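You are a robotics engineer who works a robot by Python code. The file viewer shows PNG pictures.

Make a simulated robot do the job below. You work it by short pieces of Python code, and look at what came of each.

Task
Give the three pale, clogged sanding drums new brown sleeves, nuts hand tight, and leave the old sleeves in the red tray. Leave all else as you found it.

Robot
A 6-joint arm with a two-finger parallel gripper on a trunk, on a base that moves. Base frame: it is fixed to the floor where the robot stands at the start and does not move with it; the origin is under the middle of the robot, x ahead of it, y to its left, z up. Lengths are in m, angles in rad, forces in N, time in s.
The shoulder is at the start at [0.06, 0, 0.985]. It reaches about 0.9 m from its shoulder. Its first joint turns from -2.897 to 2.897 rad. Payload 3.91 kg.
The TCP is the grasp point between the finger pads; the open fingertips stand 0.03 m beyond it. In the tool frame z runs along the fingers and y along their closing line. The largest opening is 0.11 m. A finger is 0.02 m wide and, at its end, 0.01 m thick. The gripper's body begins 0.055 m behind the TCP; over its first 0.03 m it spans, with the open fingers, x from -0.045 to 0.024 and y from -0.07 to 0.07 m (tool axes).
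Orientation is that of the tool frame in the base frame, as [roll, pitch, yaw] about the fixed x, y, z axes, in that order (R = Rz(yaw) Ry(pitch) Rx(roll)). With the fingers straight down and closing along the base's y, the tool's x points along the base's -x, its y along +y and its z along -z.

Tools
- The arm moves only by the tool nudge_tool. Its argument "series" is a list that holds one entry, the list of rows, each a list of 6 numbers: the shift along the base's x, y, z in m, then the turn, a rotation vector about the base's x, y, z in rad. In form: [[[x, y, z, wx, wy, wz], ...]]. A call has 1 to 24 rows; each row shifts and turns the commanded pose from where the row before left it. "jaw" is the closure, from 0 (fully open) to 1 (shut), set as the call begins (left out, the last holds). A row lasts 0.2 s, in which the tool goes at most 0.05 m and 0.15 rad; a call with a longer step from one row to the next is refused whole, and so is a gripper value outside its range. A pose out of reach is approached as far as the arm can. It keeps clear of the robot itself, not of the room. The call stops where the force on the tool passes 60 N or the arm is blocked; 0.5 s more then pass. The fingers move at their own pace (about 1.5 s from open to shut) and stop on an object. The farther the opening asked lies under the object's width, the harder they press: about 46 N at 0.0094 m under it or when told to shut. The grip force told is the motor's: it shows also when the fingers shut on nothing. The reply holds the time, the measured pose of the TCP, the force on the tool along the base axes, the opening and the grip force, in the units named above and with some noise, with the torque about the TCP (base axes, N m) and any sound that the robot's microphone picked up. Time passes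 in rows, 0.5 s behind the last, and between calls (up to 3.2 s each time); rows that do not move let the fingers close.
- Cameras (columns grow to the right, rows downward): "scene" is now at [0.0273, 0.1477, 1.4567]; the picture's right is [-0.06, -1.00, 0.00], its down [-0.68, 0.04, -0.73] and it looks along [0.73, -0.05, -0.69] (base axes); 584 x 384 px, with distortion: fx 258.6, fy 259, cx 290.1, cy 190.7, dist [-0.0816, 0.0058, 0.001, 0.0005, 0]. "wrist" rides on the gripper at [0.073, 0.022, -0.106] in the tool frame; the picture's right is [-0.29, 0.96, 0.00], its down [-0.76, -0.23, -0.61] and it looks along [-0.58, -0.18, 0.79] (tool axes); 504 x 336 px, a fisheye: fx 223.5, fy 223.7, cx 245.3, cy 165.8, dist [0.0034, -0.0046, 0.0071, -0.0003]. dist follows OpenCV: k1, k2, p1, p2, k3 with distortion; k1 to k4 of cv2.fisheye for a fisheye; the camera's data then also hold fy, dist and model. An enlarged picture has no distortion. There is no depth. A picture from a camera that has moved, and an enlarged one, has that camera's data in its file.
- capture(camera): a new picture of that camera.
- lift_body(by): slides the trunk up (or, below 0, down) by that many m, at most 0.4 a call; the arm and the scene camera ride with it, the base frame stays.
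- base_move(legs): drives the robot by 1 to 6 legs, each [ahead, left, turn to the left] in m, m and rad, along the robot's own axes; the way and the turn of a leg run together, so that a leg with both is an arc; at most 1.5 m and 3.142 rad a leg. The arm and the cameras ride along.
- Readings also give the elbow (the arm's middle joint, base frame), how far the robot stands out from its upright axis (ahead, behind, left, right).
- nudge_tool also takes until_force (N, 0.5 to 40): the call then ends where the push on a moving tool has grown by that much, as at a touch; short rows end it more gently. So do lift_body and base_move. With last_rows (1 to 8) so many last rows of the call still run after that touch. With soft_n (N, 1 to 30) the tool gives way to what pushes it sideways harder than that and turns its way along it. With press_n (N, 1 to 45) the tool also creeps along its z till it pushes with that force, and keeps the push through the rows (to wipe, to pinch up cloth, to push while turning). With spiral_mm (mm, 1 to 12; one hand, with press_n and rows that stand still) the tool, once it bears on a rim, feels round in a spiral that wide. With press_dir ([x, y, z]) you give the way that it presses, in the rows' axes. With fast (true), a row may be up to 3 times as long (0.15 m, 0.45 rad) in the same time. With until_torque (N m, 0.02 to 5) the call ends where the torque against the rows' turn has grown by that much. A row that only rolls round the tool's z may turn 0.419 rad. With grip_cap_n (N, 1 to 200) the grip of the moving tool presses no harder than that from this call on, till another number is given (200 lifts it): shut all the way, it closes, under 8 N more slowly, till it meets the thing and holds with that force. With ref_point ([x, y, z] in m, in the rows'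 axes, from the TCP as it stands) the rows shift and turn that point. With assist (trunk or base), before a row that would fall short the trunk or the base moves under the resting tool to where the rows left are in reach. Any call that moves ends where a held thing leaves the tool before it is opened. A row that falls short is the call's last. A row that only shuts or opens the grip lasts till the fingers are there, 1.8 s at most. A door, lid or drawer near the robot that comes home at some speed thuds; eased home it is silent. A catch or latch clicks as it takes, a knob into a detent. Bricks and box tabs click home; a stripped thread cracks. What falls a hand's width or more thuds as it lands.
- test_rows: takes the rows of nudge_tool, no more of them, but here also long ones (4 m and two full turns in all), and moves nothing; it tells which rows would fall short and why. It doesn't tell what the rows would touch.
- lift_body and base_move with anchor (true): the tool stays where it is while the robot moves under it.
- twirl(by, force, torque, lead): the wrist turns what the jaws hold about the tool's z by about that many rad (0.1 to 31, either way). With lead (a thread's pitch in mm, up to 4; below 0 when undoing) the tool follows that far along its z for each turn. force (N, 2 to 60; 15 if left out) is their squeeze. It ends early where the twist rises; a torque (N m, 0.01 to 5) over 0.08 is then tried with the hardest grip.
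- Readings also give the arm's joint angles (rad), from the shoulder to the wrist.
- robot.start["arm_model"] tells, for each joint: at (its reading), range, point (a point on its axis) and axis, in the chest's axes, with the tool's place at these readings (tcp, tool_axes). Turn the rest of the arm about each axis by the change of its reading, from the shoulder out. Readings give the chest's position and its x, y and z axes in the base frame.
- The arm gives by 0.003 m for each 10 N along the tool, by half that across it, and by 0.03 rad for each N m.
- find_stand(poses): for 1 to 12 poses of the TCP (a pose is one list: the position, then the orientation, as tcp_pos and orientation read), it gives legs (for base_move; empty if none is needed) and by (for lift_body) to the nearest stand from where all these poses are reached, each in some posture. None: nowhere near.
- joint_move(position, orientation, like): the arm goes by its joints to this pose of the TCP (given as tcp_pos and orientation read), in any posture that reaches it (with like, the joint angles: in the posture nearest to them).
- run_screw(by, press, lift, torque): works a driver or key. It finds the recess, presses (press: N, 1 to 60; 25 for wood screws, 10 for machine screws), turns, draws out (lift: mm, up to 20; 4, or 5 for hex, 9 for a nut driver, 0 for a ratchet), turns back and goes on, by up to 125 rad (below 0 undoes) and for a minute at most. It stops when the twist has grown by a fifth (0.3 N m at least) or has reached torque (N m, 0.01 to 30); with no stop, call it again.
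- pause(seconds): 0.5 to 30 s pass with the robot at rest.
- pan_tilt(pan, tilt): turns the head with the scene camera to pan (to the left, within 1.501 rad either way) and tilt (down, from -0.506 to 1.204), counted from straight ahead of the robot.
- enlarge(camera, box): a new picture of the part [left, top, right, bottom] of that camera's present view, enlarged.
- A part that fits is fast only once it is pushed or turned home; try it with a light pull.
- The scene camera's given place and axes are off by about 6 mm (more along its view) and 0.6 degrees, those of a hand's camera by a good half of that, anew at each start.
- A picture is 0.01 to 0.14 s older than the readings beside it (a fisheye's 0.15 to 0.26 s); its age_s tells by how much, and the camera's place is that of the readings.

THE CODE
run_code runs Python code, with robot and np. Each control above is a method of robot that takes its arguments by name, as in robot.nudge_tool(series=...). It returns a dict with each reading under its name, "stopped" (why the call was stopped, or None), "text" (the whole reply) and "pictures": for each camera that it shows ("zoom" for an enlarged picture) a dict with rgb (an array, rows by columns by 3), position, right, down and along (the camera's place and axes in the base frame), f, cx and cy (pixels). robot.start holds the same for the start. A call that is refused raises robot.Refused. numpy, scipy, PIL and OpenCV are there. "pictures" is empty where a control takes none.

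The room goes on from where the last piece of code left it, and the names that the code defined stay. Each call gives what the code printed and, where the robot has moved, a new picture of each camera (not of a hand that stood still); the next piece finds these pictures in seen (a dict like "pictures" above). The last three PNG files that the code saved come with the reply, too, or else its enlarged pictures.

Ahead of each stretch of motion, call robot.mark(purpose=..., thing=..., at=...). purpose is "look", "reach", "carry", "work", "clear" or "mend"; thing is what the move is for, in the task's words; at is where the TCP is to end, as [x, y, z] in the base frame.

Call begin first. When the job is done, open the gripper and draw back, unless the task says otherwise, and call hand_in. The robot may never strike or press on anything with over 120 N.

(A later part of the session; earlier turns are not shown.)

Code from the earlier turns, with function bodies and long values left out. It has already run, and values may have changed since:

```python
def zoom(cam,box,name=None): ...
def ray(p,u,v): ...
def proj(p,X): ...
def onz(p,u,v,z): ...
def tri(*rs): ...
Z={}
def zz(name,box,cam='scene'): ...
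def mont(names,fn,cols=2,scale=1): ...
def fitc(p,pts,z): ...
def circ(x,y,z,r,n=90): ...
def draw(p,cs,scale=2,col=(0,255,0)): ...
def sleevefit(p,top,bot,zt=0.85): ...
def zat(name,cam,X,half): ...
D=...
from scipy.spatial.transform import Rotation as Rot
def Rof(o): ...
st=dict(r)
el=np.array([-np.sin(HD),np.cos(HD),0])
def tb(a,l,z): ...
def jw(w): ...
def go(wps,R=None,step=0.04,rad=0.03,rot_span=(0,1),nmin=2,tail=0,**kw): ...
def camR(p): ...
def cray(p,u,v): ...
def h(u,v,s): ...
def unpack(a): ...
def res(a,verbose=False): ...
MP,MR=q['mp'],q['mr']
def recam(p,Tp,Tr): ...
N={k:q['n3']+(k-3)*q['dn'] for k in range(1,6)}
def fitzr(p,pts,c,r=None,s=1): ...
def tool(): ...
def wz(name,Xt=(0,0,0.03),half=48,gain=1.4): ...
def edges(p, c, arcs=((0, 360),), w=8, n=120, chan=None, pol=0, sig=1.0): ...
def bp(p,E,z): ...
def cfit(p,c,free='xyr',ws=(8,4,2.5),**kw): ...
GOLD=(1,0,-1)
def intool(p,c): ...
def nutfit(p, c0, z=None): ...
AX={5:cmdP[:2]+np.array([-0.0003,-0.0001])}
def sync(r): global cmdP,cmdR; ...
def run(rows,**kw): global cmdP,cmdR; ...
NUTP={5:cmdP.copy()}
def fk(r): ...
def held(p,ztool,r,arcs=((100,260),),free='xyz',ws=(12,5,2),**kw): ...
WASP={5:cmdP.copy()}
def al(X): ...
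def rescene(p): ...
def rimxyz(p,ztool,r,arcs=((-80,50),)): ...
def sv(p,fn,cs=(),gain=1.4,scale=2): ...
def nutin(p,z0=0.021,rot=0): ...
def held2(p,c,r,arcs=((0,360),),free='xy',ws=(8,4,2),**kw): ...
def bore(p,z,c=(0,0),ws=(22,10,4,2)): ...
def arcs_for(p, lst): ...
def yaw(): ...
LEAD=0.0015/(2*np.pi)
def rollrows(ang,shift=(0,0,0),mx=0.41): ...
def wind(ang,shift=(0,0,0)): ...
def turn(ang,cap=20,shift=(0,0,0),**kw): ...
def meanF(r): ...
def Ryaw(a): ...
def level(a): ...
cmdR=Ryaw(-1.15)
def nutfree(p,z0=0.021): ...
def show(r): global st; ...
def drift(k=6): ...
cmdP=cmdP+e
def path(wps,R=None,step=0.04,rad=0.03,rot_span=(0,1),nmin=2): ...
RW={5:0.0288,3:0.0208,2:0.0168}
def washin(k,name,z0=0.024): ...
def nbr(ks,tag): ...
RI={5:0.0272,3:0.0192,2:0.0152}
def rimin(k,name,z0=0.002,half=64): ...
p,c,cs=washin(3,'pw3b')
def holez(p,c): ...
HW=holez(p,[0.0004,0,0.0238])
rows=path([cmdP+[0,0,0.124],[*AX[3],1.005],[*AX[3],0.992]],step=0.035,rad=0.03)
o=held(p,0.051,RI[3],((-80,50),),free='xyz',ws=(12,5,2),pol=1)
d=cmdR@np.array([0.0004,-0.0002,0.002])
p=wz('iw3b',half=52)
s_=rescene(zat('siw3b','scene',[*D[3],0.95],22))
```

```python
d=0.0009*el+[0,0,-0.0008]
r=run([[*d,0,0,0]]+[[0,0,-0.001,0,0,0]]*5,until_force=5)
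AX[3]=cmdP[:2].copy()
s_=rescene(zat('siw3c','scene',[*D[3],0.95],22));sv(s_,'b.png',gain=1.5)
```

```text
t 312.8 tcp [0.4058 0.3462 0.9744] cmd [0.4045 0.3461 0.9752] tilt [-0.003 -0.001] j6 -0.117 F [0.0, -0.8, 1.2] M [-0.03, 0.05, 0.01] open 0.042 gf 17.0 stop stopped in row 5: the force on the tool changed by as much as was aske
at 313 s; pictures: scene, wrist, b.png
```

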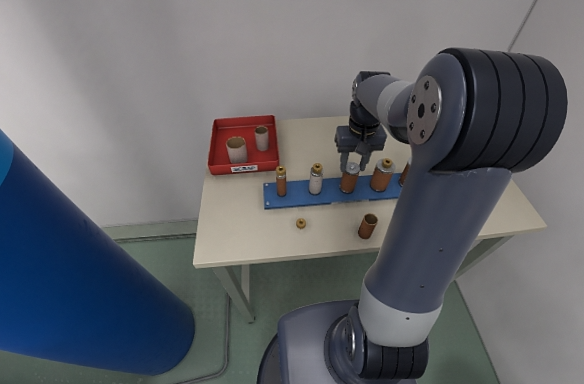

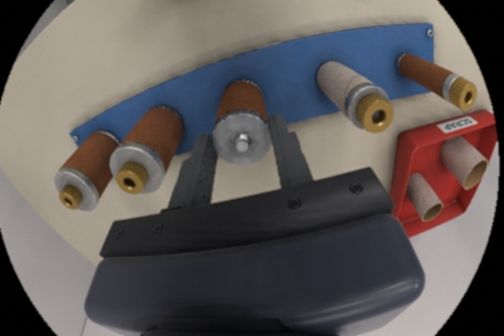

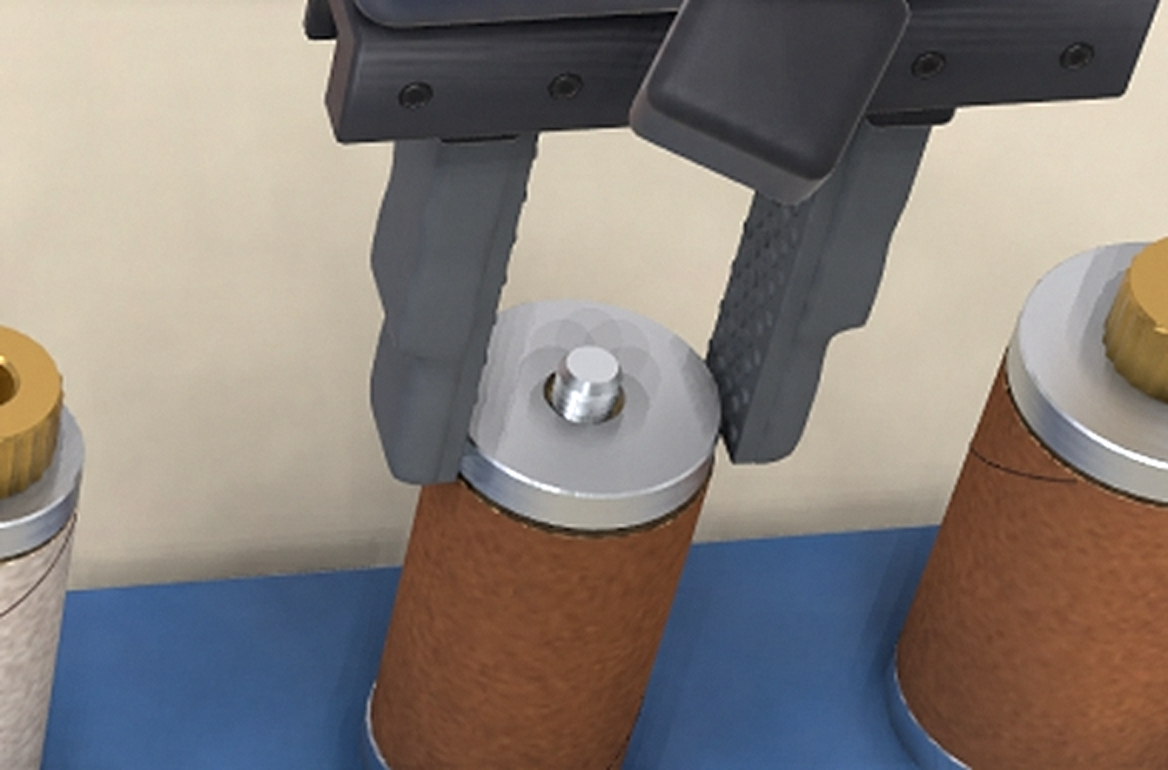

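```python
cmdP=np.array([0.4041,0.3466,0.9735]);AX[3]=cmdP[:2].copy()
robot.mark(purpose='reach',thing='nut of the middle drum',at=list(NUTP[3]))
rows=[[0]*6]*2+path([cmdP+[0,0,0.036],[*NUTP[3][:2],1.0],NUTP[3]+[0,0,0.0015]],step=0.035,rad=0.025)
r=run(rows+[[0]*6]*2,jaw=jw(0.052))
p=wz('pn3b');o=nutfree(p,0.022);print(o);Tp,Tr=tool();sv(p,'a.png',[(*(Tp+Tr@o[0][0]),0.0124)])
s_=rescene(zat('siw3d','scene',[*D[3],0.95],22));sv(s_,'b.png',gain=1.5)
```

```text
t 316.1 tcp [0.2328 0.4008 0.8858] cmd [0.232  0.4    0.8867] tilt [-0.001 -0.003] j6 0.309 F [0.52, 0.23, -0.33] M [0.02, -0.01, -0.01] open 0.0519 gf 0.1 stop 
((array([-0.0006,  0.0008,  0.0247]), np.float64(0.0124), (0.045, 57)), (array([-0.0003,  0.0008,  0.0247]), np.float64(0.005352824951262049), (0.005, 120)))
at 316 s; pictures: scene, wrist, a.png, b.png
```

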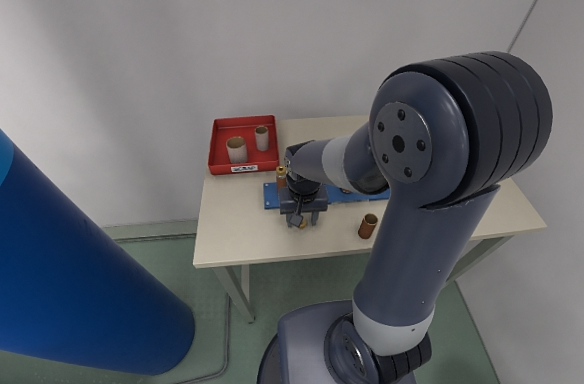

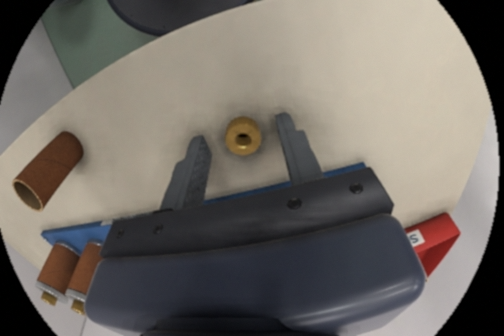

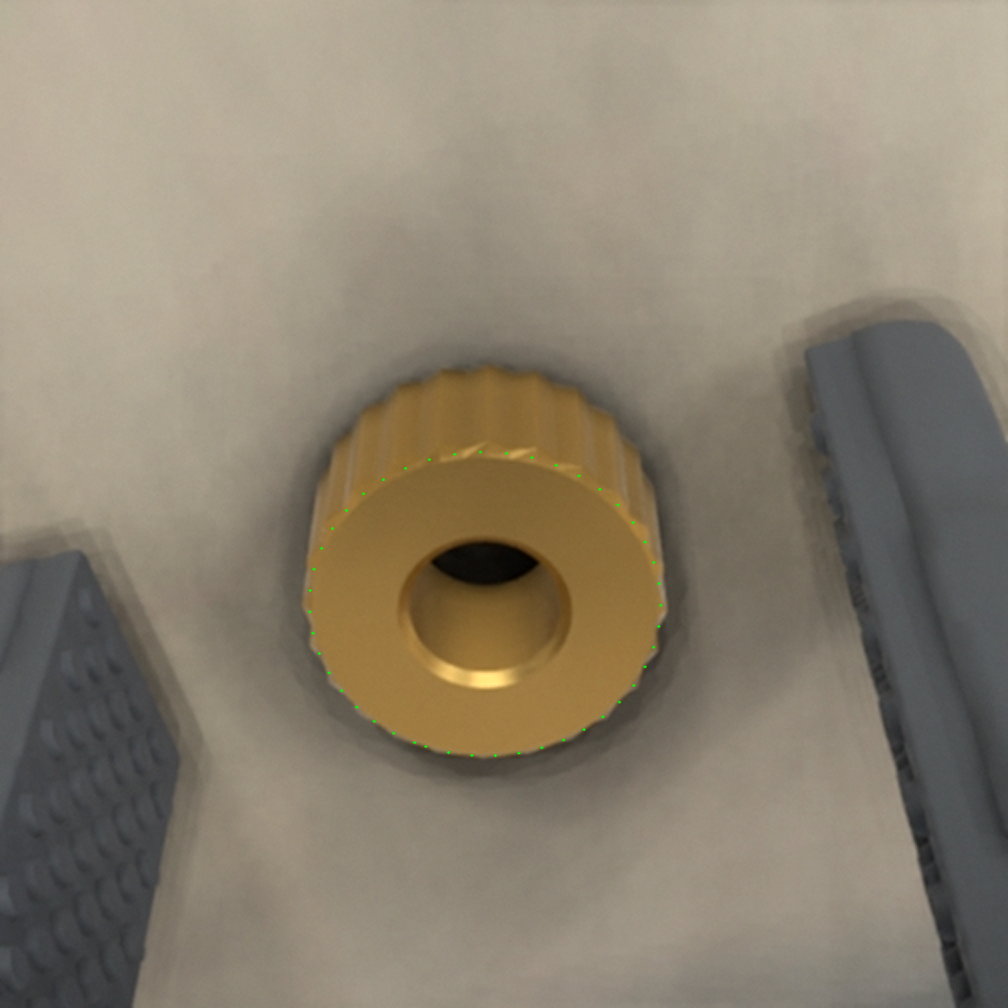

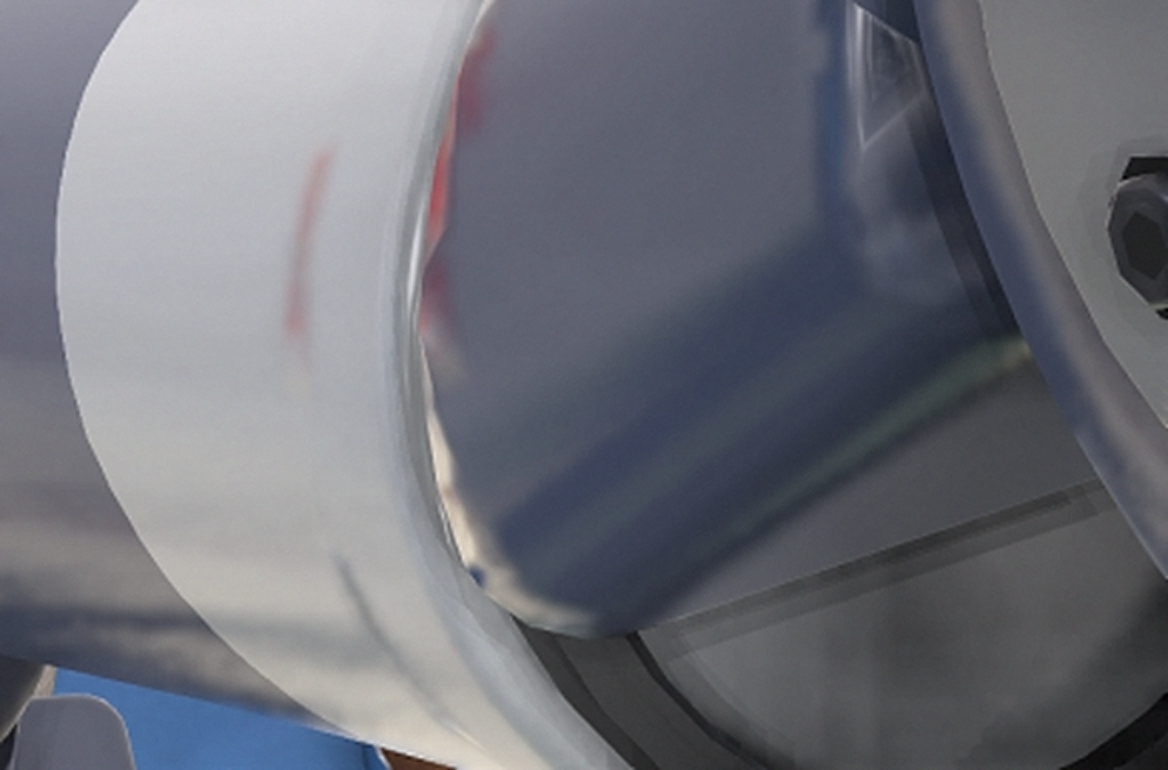

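```python
d=cmdR@np.array([-0.0008,0.0006,0.0035])
r=run([[*d/2,0,0,0]]*2+[[0]*6]*3,jaw=1.0,grip_cap_n=25)
def borez(p,c):
    o=held2(p,c,0.0054,free='xyr',ws=(10,5,3,2));s=0.005345/o[1];return o[0],o[1],MP+(o[0]-MP)*s
p=wz('pn3c');HN=borez(p,[0.0004,0,0.0212]);print('held nut',HN)
robot.mark(purpose='carry',thing='nut of the middle drum, onto its stud',at=[*AX[3],0.988])
rows=path([cmdP+[0,0,0.125],[*AX[3],1.008],[*AX[3],0.994]],R=Ryaw(2.74),step=0.03,rad=0.03,rot_span=(0.1,1))
print(len(rows),robot.test_rows(series=[rows[:24]])['text'])
r=run(rows+[[0]*6]*3)
p=wz('in3',half=52)
print('nut',borez(p,HN[0]))
w=held(p,0.045,RW[3],arcs_for(p,[(-85,95)]),free='xyz',ws=(12,4,2));print('washer',w,held(p,0.045,RW[3],arcs_for(p,[(-85,95)]),free='xy',ws=(12,4,2)))
pp=Z['t3'];print('ref t3 nut',borez(pp,[0.0004,0,0.0212]),'washer',held(pp,0.048,RW[3],arcs_for(pp,[(-85,95)]),free='xyz',ws=(12,4,2)))
Tp,Tr=tool();sv(p,'a.png',[(*(Tp+Tr@w[0]),RW[3])])
s_=rescene(zat('sin3','scene',[*D[3],0.96],22));sv(s_,'b.png',gain=1.5)
```

```text
t 317.7 tcp [0.2342 0.4007 0.8841] cmd [0.2323 0.4009 0.8832] tilt [-0.001  0.003] j6 0.307 F [-0.07, 0.12, 0.32] M [-0.05, -0.02, -0.02] open 0.0248 gf 22.1 stop 
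held nut (array([ 0.0006, -0.0001,  0.0212]), np.float64(0.005996668489676953), array([0.0089, 0.0026, 0.0069]))
21 every row is in reach
t 322.6 tcp [0.406  0.3459 0.9952] cmd [0.4041 0.3466 0.994 ] tilt [-0.003  0.003] j6 -2.861 F [0.16, -0.18, -0.28] M [-0.04, 0.01, 0.0] open 0.0247 gf 21.3 stop 
nut (array([ 0.0008, -0.    ,  0.0212]), np.float64(0.006089518807159497), array([0.01  , 0.003 , 0.0051]))
washer (array([0.0033, 0.001 , 0.0378]), np.float64(0.0206), (0.092, 60)) (array([ 0.0016, -0.0002,  0.045 ]), np.float64(0.0206), (0.091, 60))
ref t3 nut (array([0.0003, 0.    , 0.0212]), np.float64(0.006055046929636289), array([0.0092, 0.0029, 0.0058])) washer (array([0.0034, 0.0021, 0.0414]), np.float64(0.0206), (0.081, 60))
at 323 s; pictures: scene, wrist, a.png, b.png
```

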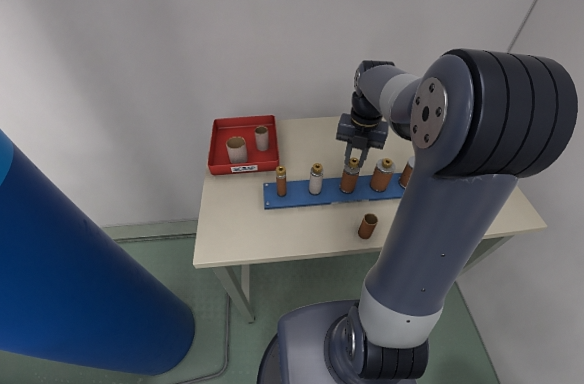

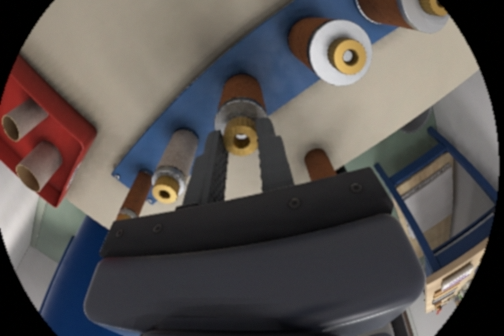

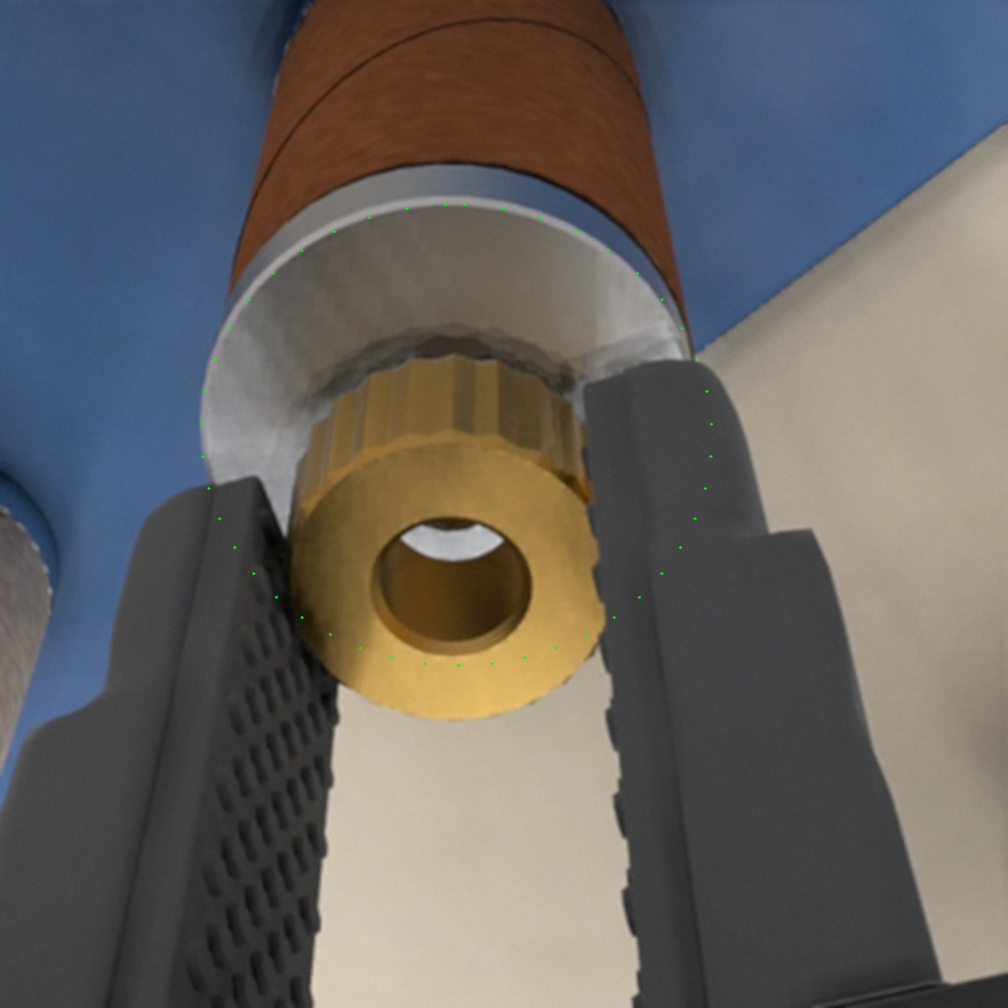

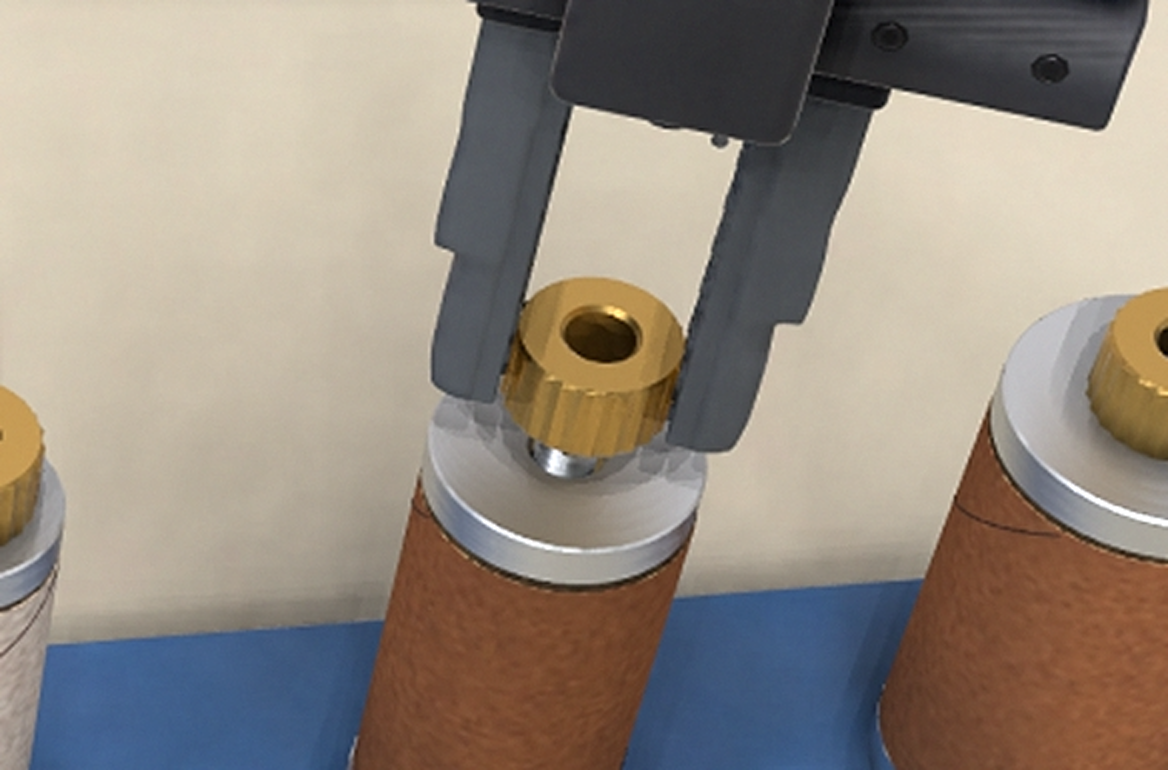

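```python
def seam(p,z,r=0.021,free='xy'):
    return held(p,z,r,arcs_for(p,[(-60,75)]),free=free,ws=(10,5,2),pol=-1)
print('a3 (nut at .0023,-.002, z .0204)',seam(Z['a3'],0.0415),seam(Z['a3'],0.0415,free='xyr'))
for z in (0.050,0.052,0.054): print('in3',seam(Z['in3'],z),seam(Z['in3'],z,free='xyr'))
print('t3',seam(Z['t3'],0.056,free='xyr'))
sa=rescene(Z['siw3c']);sb=rescene(Z['sin3']);sc_=rescene(Z['st3'])
stud=cfit(sa,[*N[3][:2],0.9575,0.0039],free='xy',ws=(6,3,2));print('stud',al(stud[0]),stud[1:])
for z in (0.972,0.974,0.976):
    c=cfit(sb,[*onz(sb,*h(601,333,2),z)[:2],z,0.0122],free='xy',arcs=((80,280),),chan=GOLD,pol=-1,ws=(4,2));print(z,'nut',al(c[0]),al(onz(sb,*h(601,333,2),z)))
print('seated nut 3 at first',al(onz(rescene(Z['s3_3']),316,104,0.9635)))
```

```text
a3 (nut at .0023,-.002, z .0204) (array([-0.0001, -0.0003,  0.0415]), np.float64(0.021), (0.176, 31)) (array([0.0052, 0.0007, 0.0415]), np.float64(0.017084777539659753), (0.115, 42))
in3 (array([-0.0005, -0.0009,  0.05  ]), np.float64(0.021), (0.095, 45)) (array([-0.0014, -0.001 ,  0.05  ]), np.float64(0.02179204651684738), (0.006, 45))
in3 (array([ 0.0011, -0.0002,  0.052 ]), np.float64(0.021), (0.01, 45)) (array([ 0.0012, -0.0002,  0.052 ]), np.float64(0.020888959322520523), (0.027, 45))
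in3 (array([ 0.0004, -0.0005,  0.054 ]), np.float64(0.021), (0.037, 45)) (array([ 0.0003, -0.0005,  0.054 ]), np.float64(0.021157712033852995), (0.006, 45))
t3 (array([-0.0025, -0.0001,  0.056 ]), np.float64(0.02229910551784545), (0.006, 45))
stud [0.5312 0.0244] (0.072, 120)
0.972 nut [0.534  0.0224] [0.5343 0.0224]
0.974 nut [0.532  0.0233] [0.5324 0.0233]
0.976 nut [0.53   0.0242] [0.5305 0.0241]
seated nut 3 at first [0.532 0.024]
at 323 s; pictures: none, as the robot has not moved
```

```python
d=0.0005*el+[0,0,-0.001]
r=run([[*d,0,0,0]]+[[0,0,-0.001,0,0,0]]*9,until_force=3)
p=wz('in3b',half=48);sv(p,'a.png')
s_=rescene(zat('sin3b','scene',[*D[3],0.96],22));sv(s_,'b.png',gain=1.5)
```

```text
t 324.4 tcp [0.4062 0.3468 0.9905] cmd [0.4038 0.347  0.9905] tilt [-0.002  0.001] j6 -2.857 F [0.7, -1.5, -0.5] M [-0.01, -0.06, -0.01] open 0.0247 gf 21.3 stop stopped in row 7: the force on the tool changed by as much as was aske
at 324 s; pictures: scene, wrist, a.png, b.png
```

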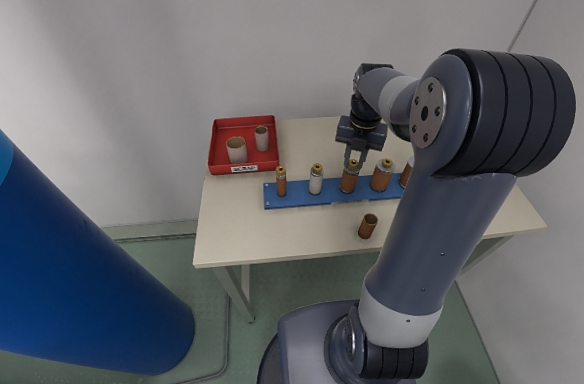

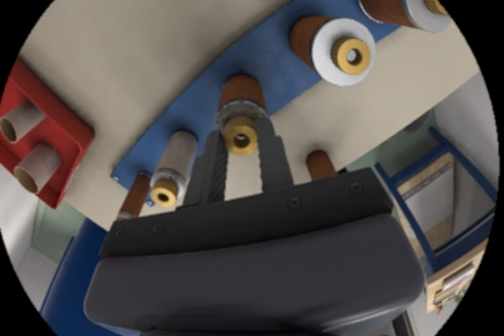

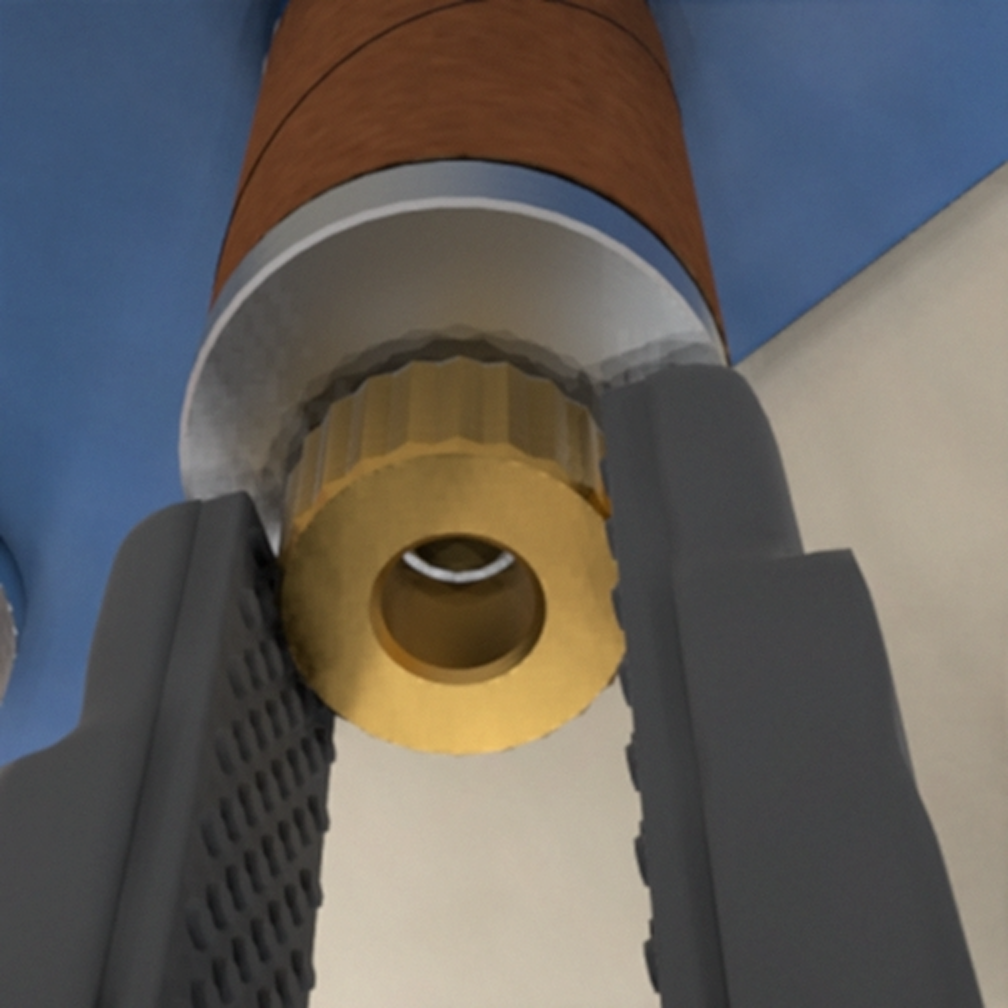

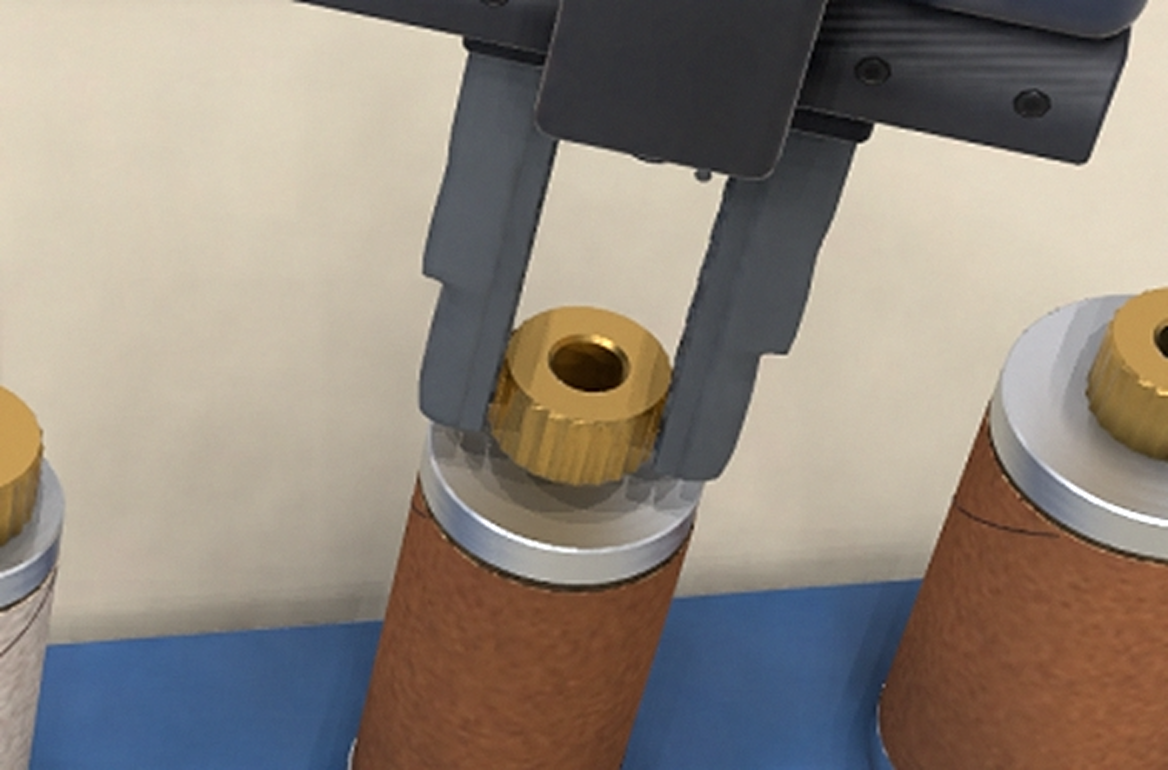

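```python
def first_stroke(a=5.7):
    global cmdP,cmdR
    P=cmdP.copy();R=cmdR.copy();z0=st['tcp_pos'][2];j0=st['joint angles'][6]
    r=robot.nudge_tool(series=[[[0,0,0,0,0,-a/19]]*19+[[0]*6]*2],press_n=3,until_torque=0.15)
    t=r['joint angles'][6]-j0
    cmdP=P+[0,0,-a*LEAD-0.0003];cmdR=Rot.from_rotvec([0,0,-t]).as_matrix()@R;show(r);print('turned',t,'sank',z0-r['tcp_pos'][2]);return r,t
robot.mark(purpose='work',thing='nut of the middle drum (screw on)',at=[*AX[3],0.983])
r,tot=first_stroke()
if not r['stopped']:
    for i in range(2):
        F=meanF(r)
        wind(5.7,np.r_[F[:2]*0.0001,F[2]*0.0002])
        j0=st['joint angles'][6]
        r=turn(-5.7,until_torque=0.12);tot+=r['joint angles'][6]-j0;print('total',tot)
        if r['stopped']: break
p=wz('in3c',half=48);sv(p,'a.png')
s_=rescene(zat('sin3c','scene',[*D[3],0.96],22));sv(s_,'b.png',gain=1.5)
```

```text
t 328.8 tcp [0.4052 0.3473 0.9886] cmd [0.4038 0.347  0.9888] tilt [-0.001 -0.006] j6 2.852 F [0.21, -2.91, 1.76] M [-0.03, -0.01, -0.01] open 0.0244 gf 21.5 stop 
turned 5.709 sank 0.0019000000000000128
t 333.8 tcp [0.4062 0.3484 0.9868] cmd [0.4038 0.3467 0.9892] tilt [-0.003 -0.003] j6 -2.855 F [-0.9, 0.5, -0.1] M [-0.02, -0.01, 0.0] open 0.0338 gf 0.0 stop 
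t 335.5 tcp [0.4064 0.347  0.9884] cmd [0.4038 0.3467 0.9892] tilt [-0.005 -0.005] j6 -2.855 F [0.05, -0.98, 0.36] M [0.0, -0.05, 0.03] open 0.0244 gf 17.0 stop 
t 339.0 tcp [0.4056 0.3483 0.9868] cmd [0.4038 0.3467 0.9878] tilt [ 0.002 -0.005] j6 2.848 F [2.61, -0.52, 1.43] M [0.06, 0.0, -0.02] open 0.0244 gf 17.3 stop 
total 11.411999999999999
t 342.9 tcp [0.4058 0.3485 0.987 ] cmd [0.4041 0.3467 0.9881] tilt [0.002 0.001] j6 -2.855 F [-0.2, -0.1, -0.5] M [0.02, 0.0, -0.02] open 0.0337 gf 0.1 stop 
t 344.3 tcp [0.4047 0.3474 0.9854] cmd [0.4041 0.3467 0.9881] tilt [ 0.002 -0.001] j6 -2.854 F [1.24, -0.89, 0.05] M [-0.01, -0.04, 0.06] open 0.0249 gf 16.8 stop 
t 347.8 tcp [0.4064 0.3476 0.9837] cmd [0.4041 0.3467 0.9868] tilt [-0.004 -0.006] j6 2.845 F [-0.91, -2.03, 0.88] M [0.0, 0.01, 0.0] open 0.025 gf 17.8 stop 
total 17.112
at 348 s; pictures: scene, wrist, a.png, b.png
```

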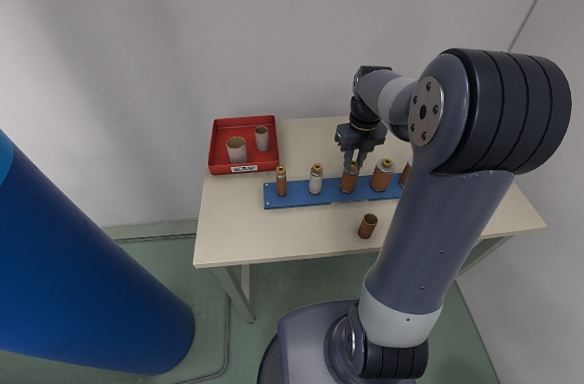

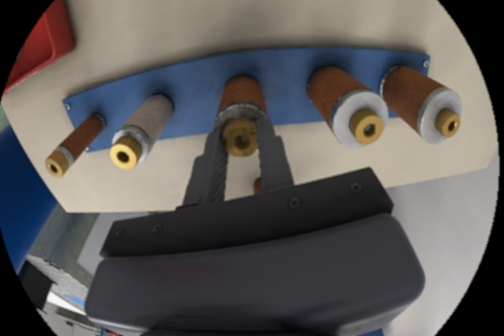

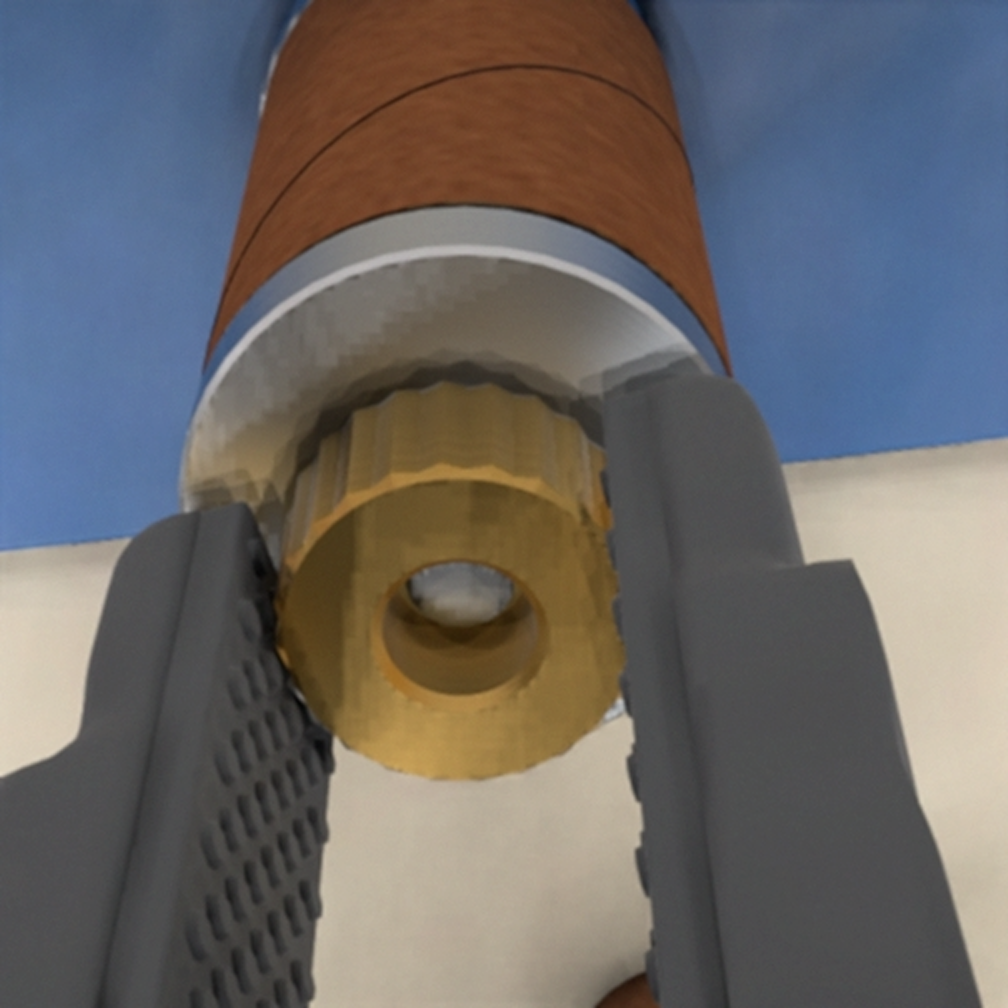

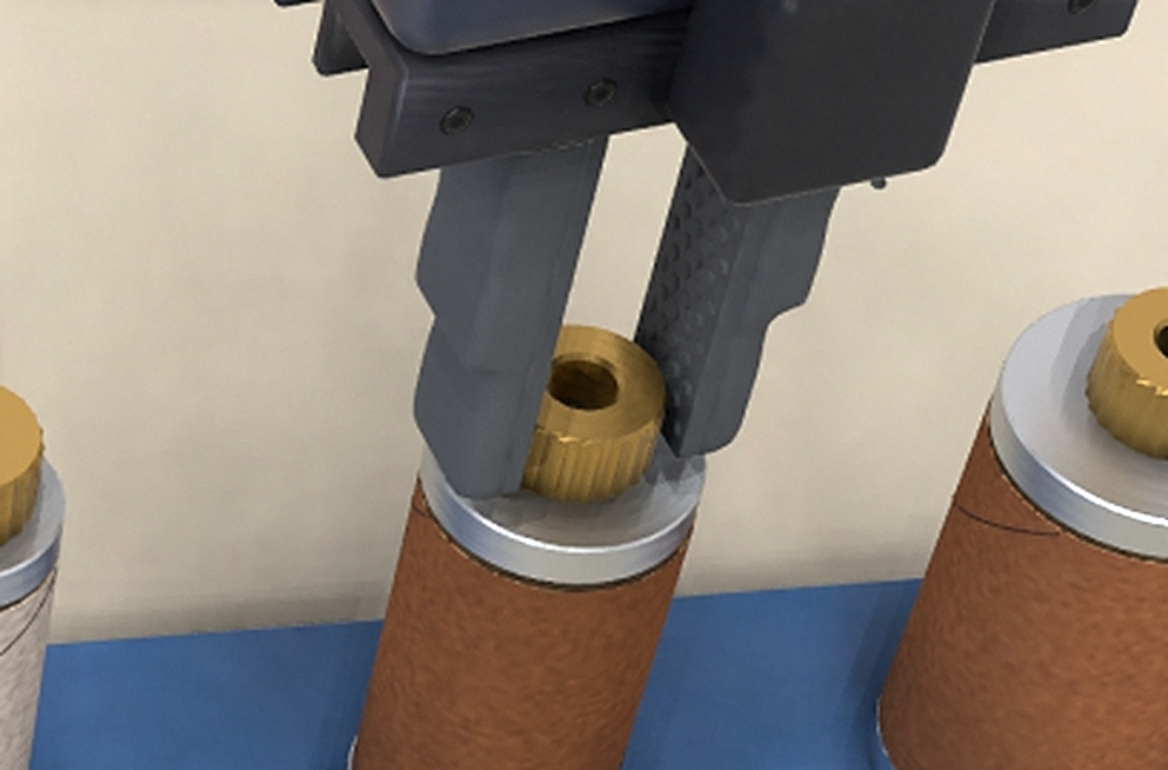

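```python
def last_stroke(r,tot):
    F=meanF(r)
    wind(5.75,np.r_[F[:2]*0.0001,F[2]*0.0002])
    run([[0]*6]*3,jaw=1.0,grip_cap_n=45)
    j0=st['joint angles'][6]
    an=[0.25]+[0.41]*9+[0.35,0.22]+[0.1]*12
    P=cmdP.copy()
    r=run([[0,0,-a*LEAD,0,0,-a] for a in an],until_torque=0.25)
    tot+=r['joint angles'][6]-j0;print('total',tot);return r,tot
r,tot=last_stroke(r,tot)
```

```text
t 351.7 tcp [0.4062 0.3478 0.9836] cmd [0.404  0.3464 0.9869] tilt [ 0.003 -0.002] j6 -2.909 F [0.0, 0.2, 0.2] M [0.01, 0.01, 0.02] open 0.0338 gf 0.1 stop 
t 352.7 tcp [0.4056 0.3468 0.984 ] cmd [0.404  0.3464 0.9869] tilt [ 0.003 -0.001] j6 -2.899 F [-0.27, -0.94, 0.31] M [-0.02, -0.01, 0.01] open 0.0244 gf 46.7 stop 
t 357.1 tcp [0.4064 0.3459 0.9826] cmd [0.404  0.3464 0.9856] tilt [ 0.    -0.008] j6 2.154 F [2.1, -0.5, 0.5] M [0.0, -0.1, -0.14] open 0.0244 gf 46.2 stop stopped in row 18: the torque grew by the amount asked; the commanded 
total 22.165
at 357 s; pictures: scene, wrist
```

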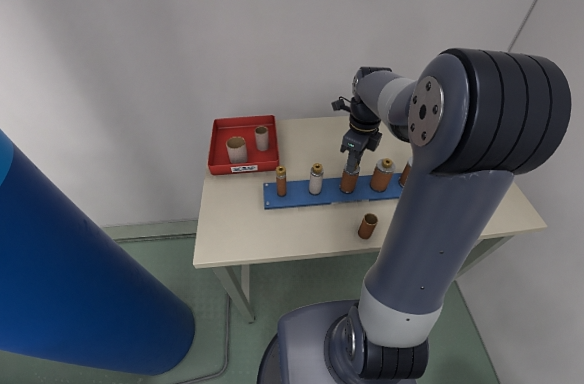

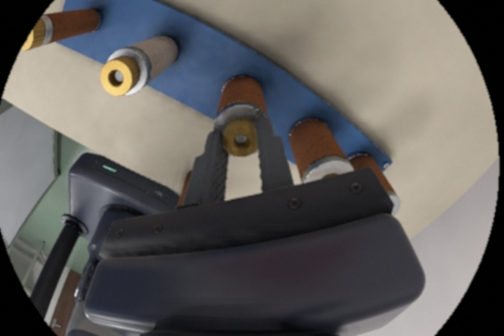

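```python
def snug(lim=0.28,first=0.12):
    for i in range(6):
        a=first if i==0 else 0.07
        r=run([[0,0,0,0,0,-a/2]]*2+[[0]*6],until_torque=0.75)
        if r['stopped'] or r['moment'][2]>lim: break
    return r
cmdP=np.array([0.4058,0.3468,0.983])
r=snug()
```

```text
t 357.8 tcp [0.4063 0.346  0.9826] cmd [0.4058 0.3468 0.983 ] tilt [-0.001 -0.008] j6 2.255 F [2.4, -1.1, 0.6] M [0.0, 0.04, 0.46] open 0.0244 gf 45.7 stop
at 358 s; pictures: scene, wrist
```

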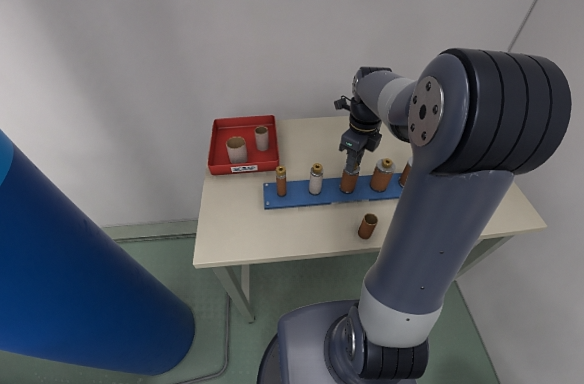

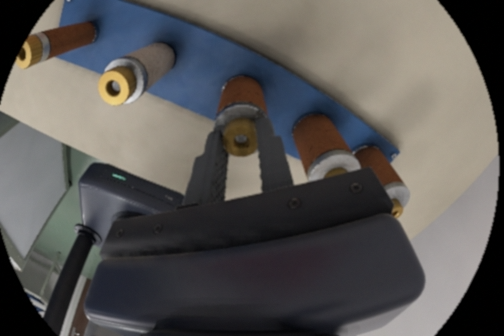

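```python
print(yaw(),st['joint angles'])
AX[2]=np.array([0.3467,0.4205])
robot.mark(purpose='reach',thing='nut of the small pale drum',at=[*AX[2],0.9835])
rows=[[0]*6]*2+path([cmdP+[0,0,0.035],[*AX[2],1.018],[*AX[2],0.9835]],R=Ryaw(-2.76),step=0.03,rad=0.02,rot_span=(0.1,0.9))
print(len(rows),robot.test_rows(series=[rows[:24]])['text'])
r=run(rows+[[0]*6]*3,jaw=jw(0.042));print(r['joint angles'])
p=wz('a2');o=nutfree(p);print(o);Tp,Tr=tool();sv(p,'a.png',[(*(Tp+Tr@o[0][0]),0.0124)])
s_=rescene(zat('done3','scene',[*D[3],0.93],24));sv(s_,'b.png',gain=1.4)
```

```text
-2.396597203004273 [0.126, 0.393, 0.0, 1.534, -0.005, 1.22, 2.255]
9 every row is in reach
t 360.5 tcp [0.3483 0.4198 0.9842] cmd [0.3467 0.4205 0.9835] tilt [-0.008 -0.006] j6 2.848 F [0.28, -0.25, -0.45] M [-0.02, -0.03, 0.0] open 0.0424 gf 0.0 stop 
[-0.096, 0.389, 0.0, 1.534, 0.002, 1.227, 2.848]
((array([ 0.0019, -0.0021,  0.0212]), np.float64(0.0124), (0.044, 57)), (array([ 0.0019, -0.0021,  0.0212]), np.float64(0.005303127658024428), (0.033, 120)))
at 361 s; pictures: scene, wrist, a.png, b.png
```

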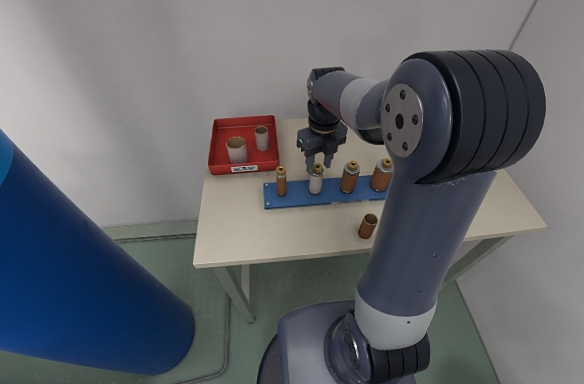

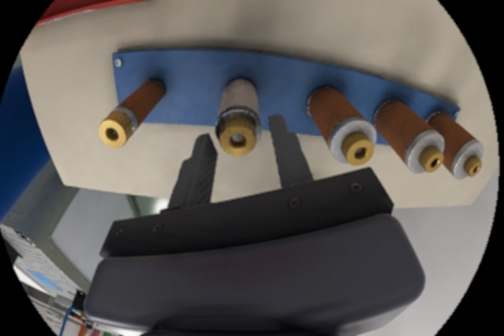

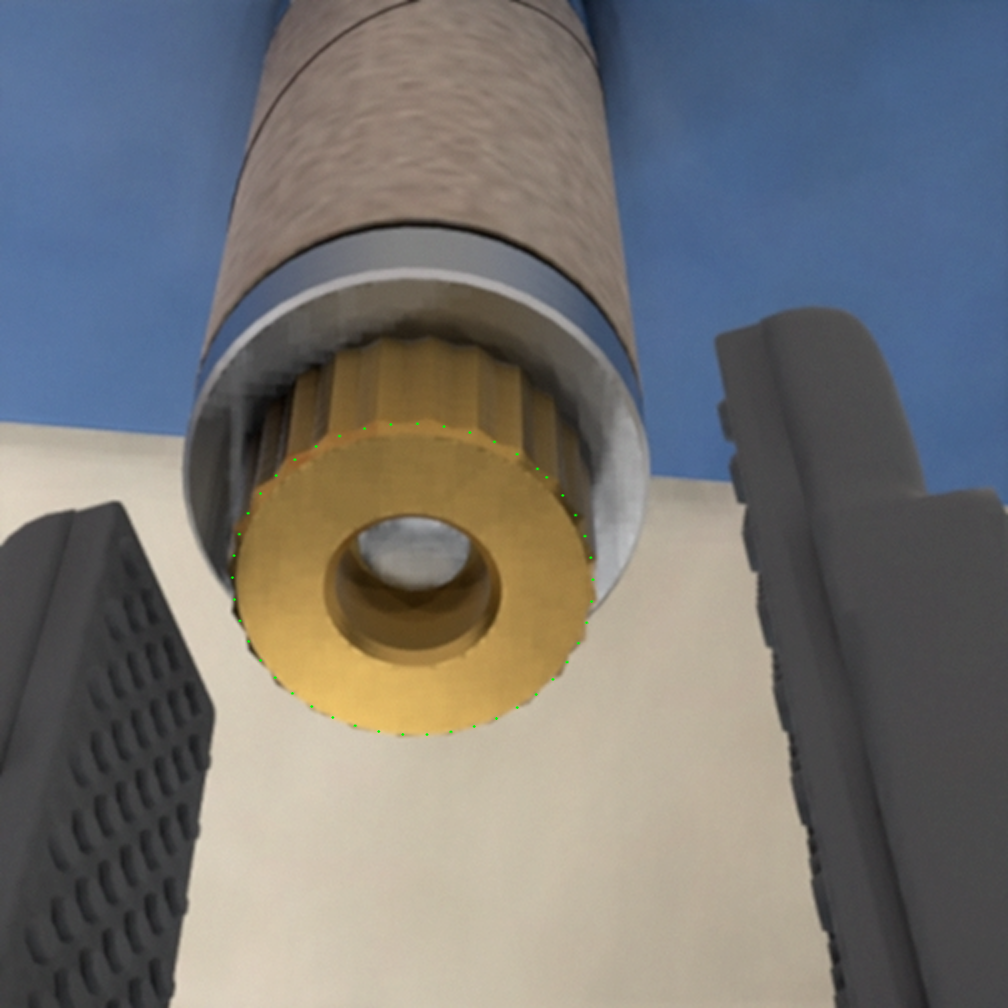

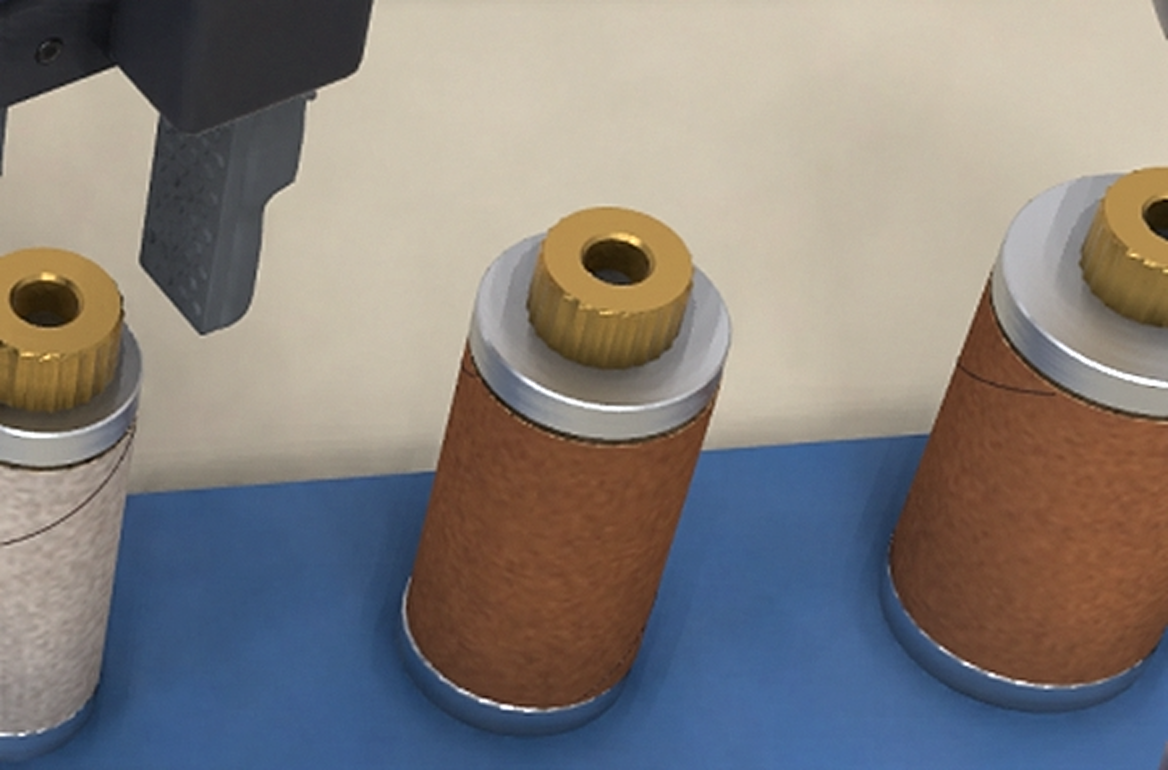

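```python
robot.mark(purpose='work',thing='nut of the small pale drum (undo)',at=[*AX[2],0.99])
d=cmdR@np.array([0.0015,-0.002,0.0003]);Rk=cmdR.copy()
r=run([[*d/2,0.0025,-0.0027,0]]*2+[[0]*6]*3,jaw=1.0,grip_cap_n=45);cmdR=Rk
F=meanF(r)
an=[0.08,0.16,0.3]+[0.41]*11+[0.35,0.22,0.1];print(sum(an))
r=run([[F[0]*0.00012*a/5.72,F[1]*0.00012*a/5.72,a*LEAD,0,0,a] for a in an]+[[0]*6]*2,until_torque=0.9)
assert not r['stopped']
for i in range(3):
    F=meanF(r)
    wind(-5.72,np.r_[F[:2]*0.0001,F[2]*0.0002])
    r=turn(5.72,until_torque=0.3)
    if r['stopped']: break
AX[2]=cmdP[:2].copy()
r=run([[0,0,0.0015,0,0,0]]*5+[[0]*6]*2,until_force=5)
p=wz('t2',half=48);sv(p,'a.png')
s_=rescene(zat('st2','scene',[*D[2],0.96],22));sv(s_,'b.png',gain=1.4)
```

```text
t 361.6 tcp [0.3464 0.4223 0.9838] cmd [0.3457 0.4228 0.9832] tilt [-0.002 -0.002] j6 2.855 F [0.3, -1.23, 1.03] M [0.11, 0.05, 0.08] open 0.0246 gf 45.9 stop 
5.72
t 365.5 tcp [0.3472 0.4223 0.9857] cmd [0.3458 0.4227 0.9846] tilt [-0.001  0.   ] j6 -2.866 F [3.0, -0.49, 1.26] M [0.06, 0.0, -0.04] open 0.0246 gf 46.2 stop 
t 369.4 tcp [0.3465 0.4226 0.9842] cmd [0.3461 0.4226 0.9848] tilt [-0.004  0.001] j6 2.861 F [1.0, 0.8, -0.4] M [0.0, 0.02, 0.01] open 0.0345 gf 0.0 stop 
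t 370.8 tcp [0.3469 0.4221 0.9846] cmd [0.3461 0.4226 0.9848] tilt [0.004 0.002] j6 2.855 F [0.92, -0.49, 0.48] M [0.0, 0.0, 0.01] open 0.0248 gf 16.8 stop 
t 374.3 tcp [0.3457 0.4222 0.984 ] cmd [0.3461 0.4226 0.9862] tilt [-0.001 -0.001] j6 -2.861 F [1.95, -0.2, -0.9] M [0.03, -0.05, 0.02] open 0.0248 gf 16.7 stop 
t 378.2 tcp [0.3456 0.4229 0.9848] cmd [0.3463 0.4226 0.986 ] tilt [ 0.    -0.003] j6 2.864 F [0.6, 0.3, -0.1] M [-0.01, -0.02, 0.0] open 0.0342 gf 0.1 stop 
t 379.6 tcp [0.346  0.4213 0.9863] cmd [0.3463 0.4226 0.986 ] tilt [0.003 0.   ] j6 2.859 F [1.05, -0.81, 0.09] M [0.0, -0.03, 0.01] open 0.0251 gf 17.0 stop 
t 383.1 tcp [0.3461 0.4226 0.987 ] cmd [0.3463 0.4226 0.9874] tilt [0.    0.002] j6 -2.861 F [2.01, -0.6, 1.68] M [0.04, 0.0, 0.01] open 0.0251 gf 16.7 stop 
t 387.0 tcp [0.3459 0.4234 0.9872] cmd [0.3465 0.4225 0.9877] tilt [-0.003 -0.003] j6 2.866 F [-0.2, -0.5, -0.1] M [0.0, -0.01, 0.0] open 0.0342 gf 0.0 stop 
t 388.4 tcp [0.3469 0.4221 0.9855] cmd [0.3465 0.4225 0.9877] tilt [ 0.002 -0.005] j6 2.862 F [2.33, -1.53, 0.07] M [-0.01, -0.02, 0.0] open 0.0248 gf 16.5 stop 
t 392.3 tcp [0.3451 0.4222 0.9895] cmd [0.3465 0.4225 0.9891] tilt [ 0.003 -0.004] j6 -2.861 F [0.25, -0.2, -0.13] M [0.0, -0.01, 0.03] open 0.0248 gf 16.7 stop 
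t 393.8 tcp [0.3458 0.4219 0.9955] cmd [0.3465 0.4225 0.9966] tilt [ 0.003 -0.003] j6 -2.861 F [0.38, -0.64, -0.36] M [-0.01, 0.0, -0.01] open 0.0248 gf 17.4 stop
at 394 s; pictures: scene, wrist, a.png, b.png
```

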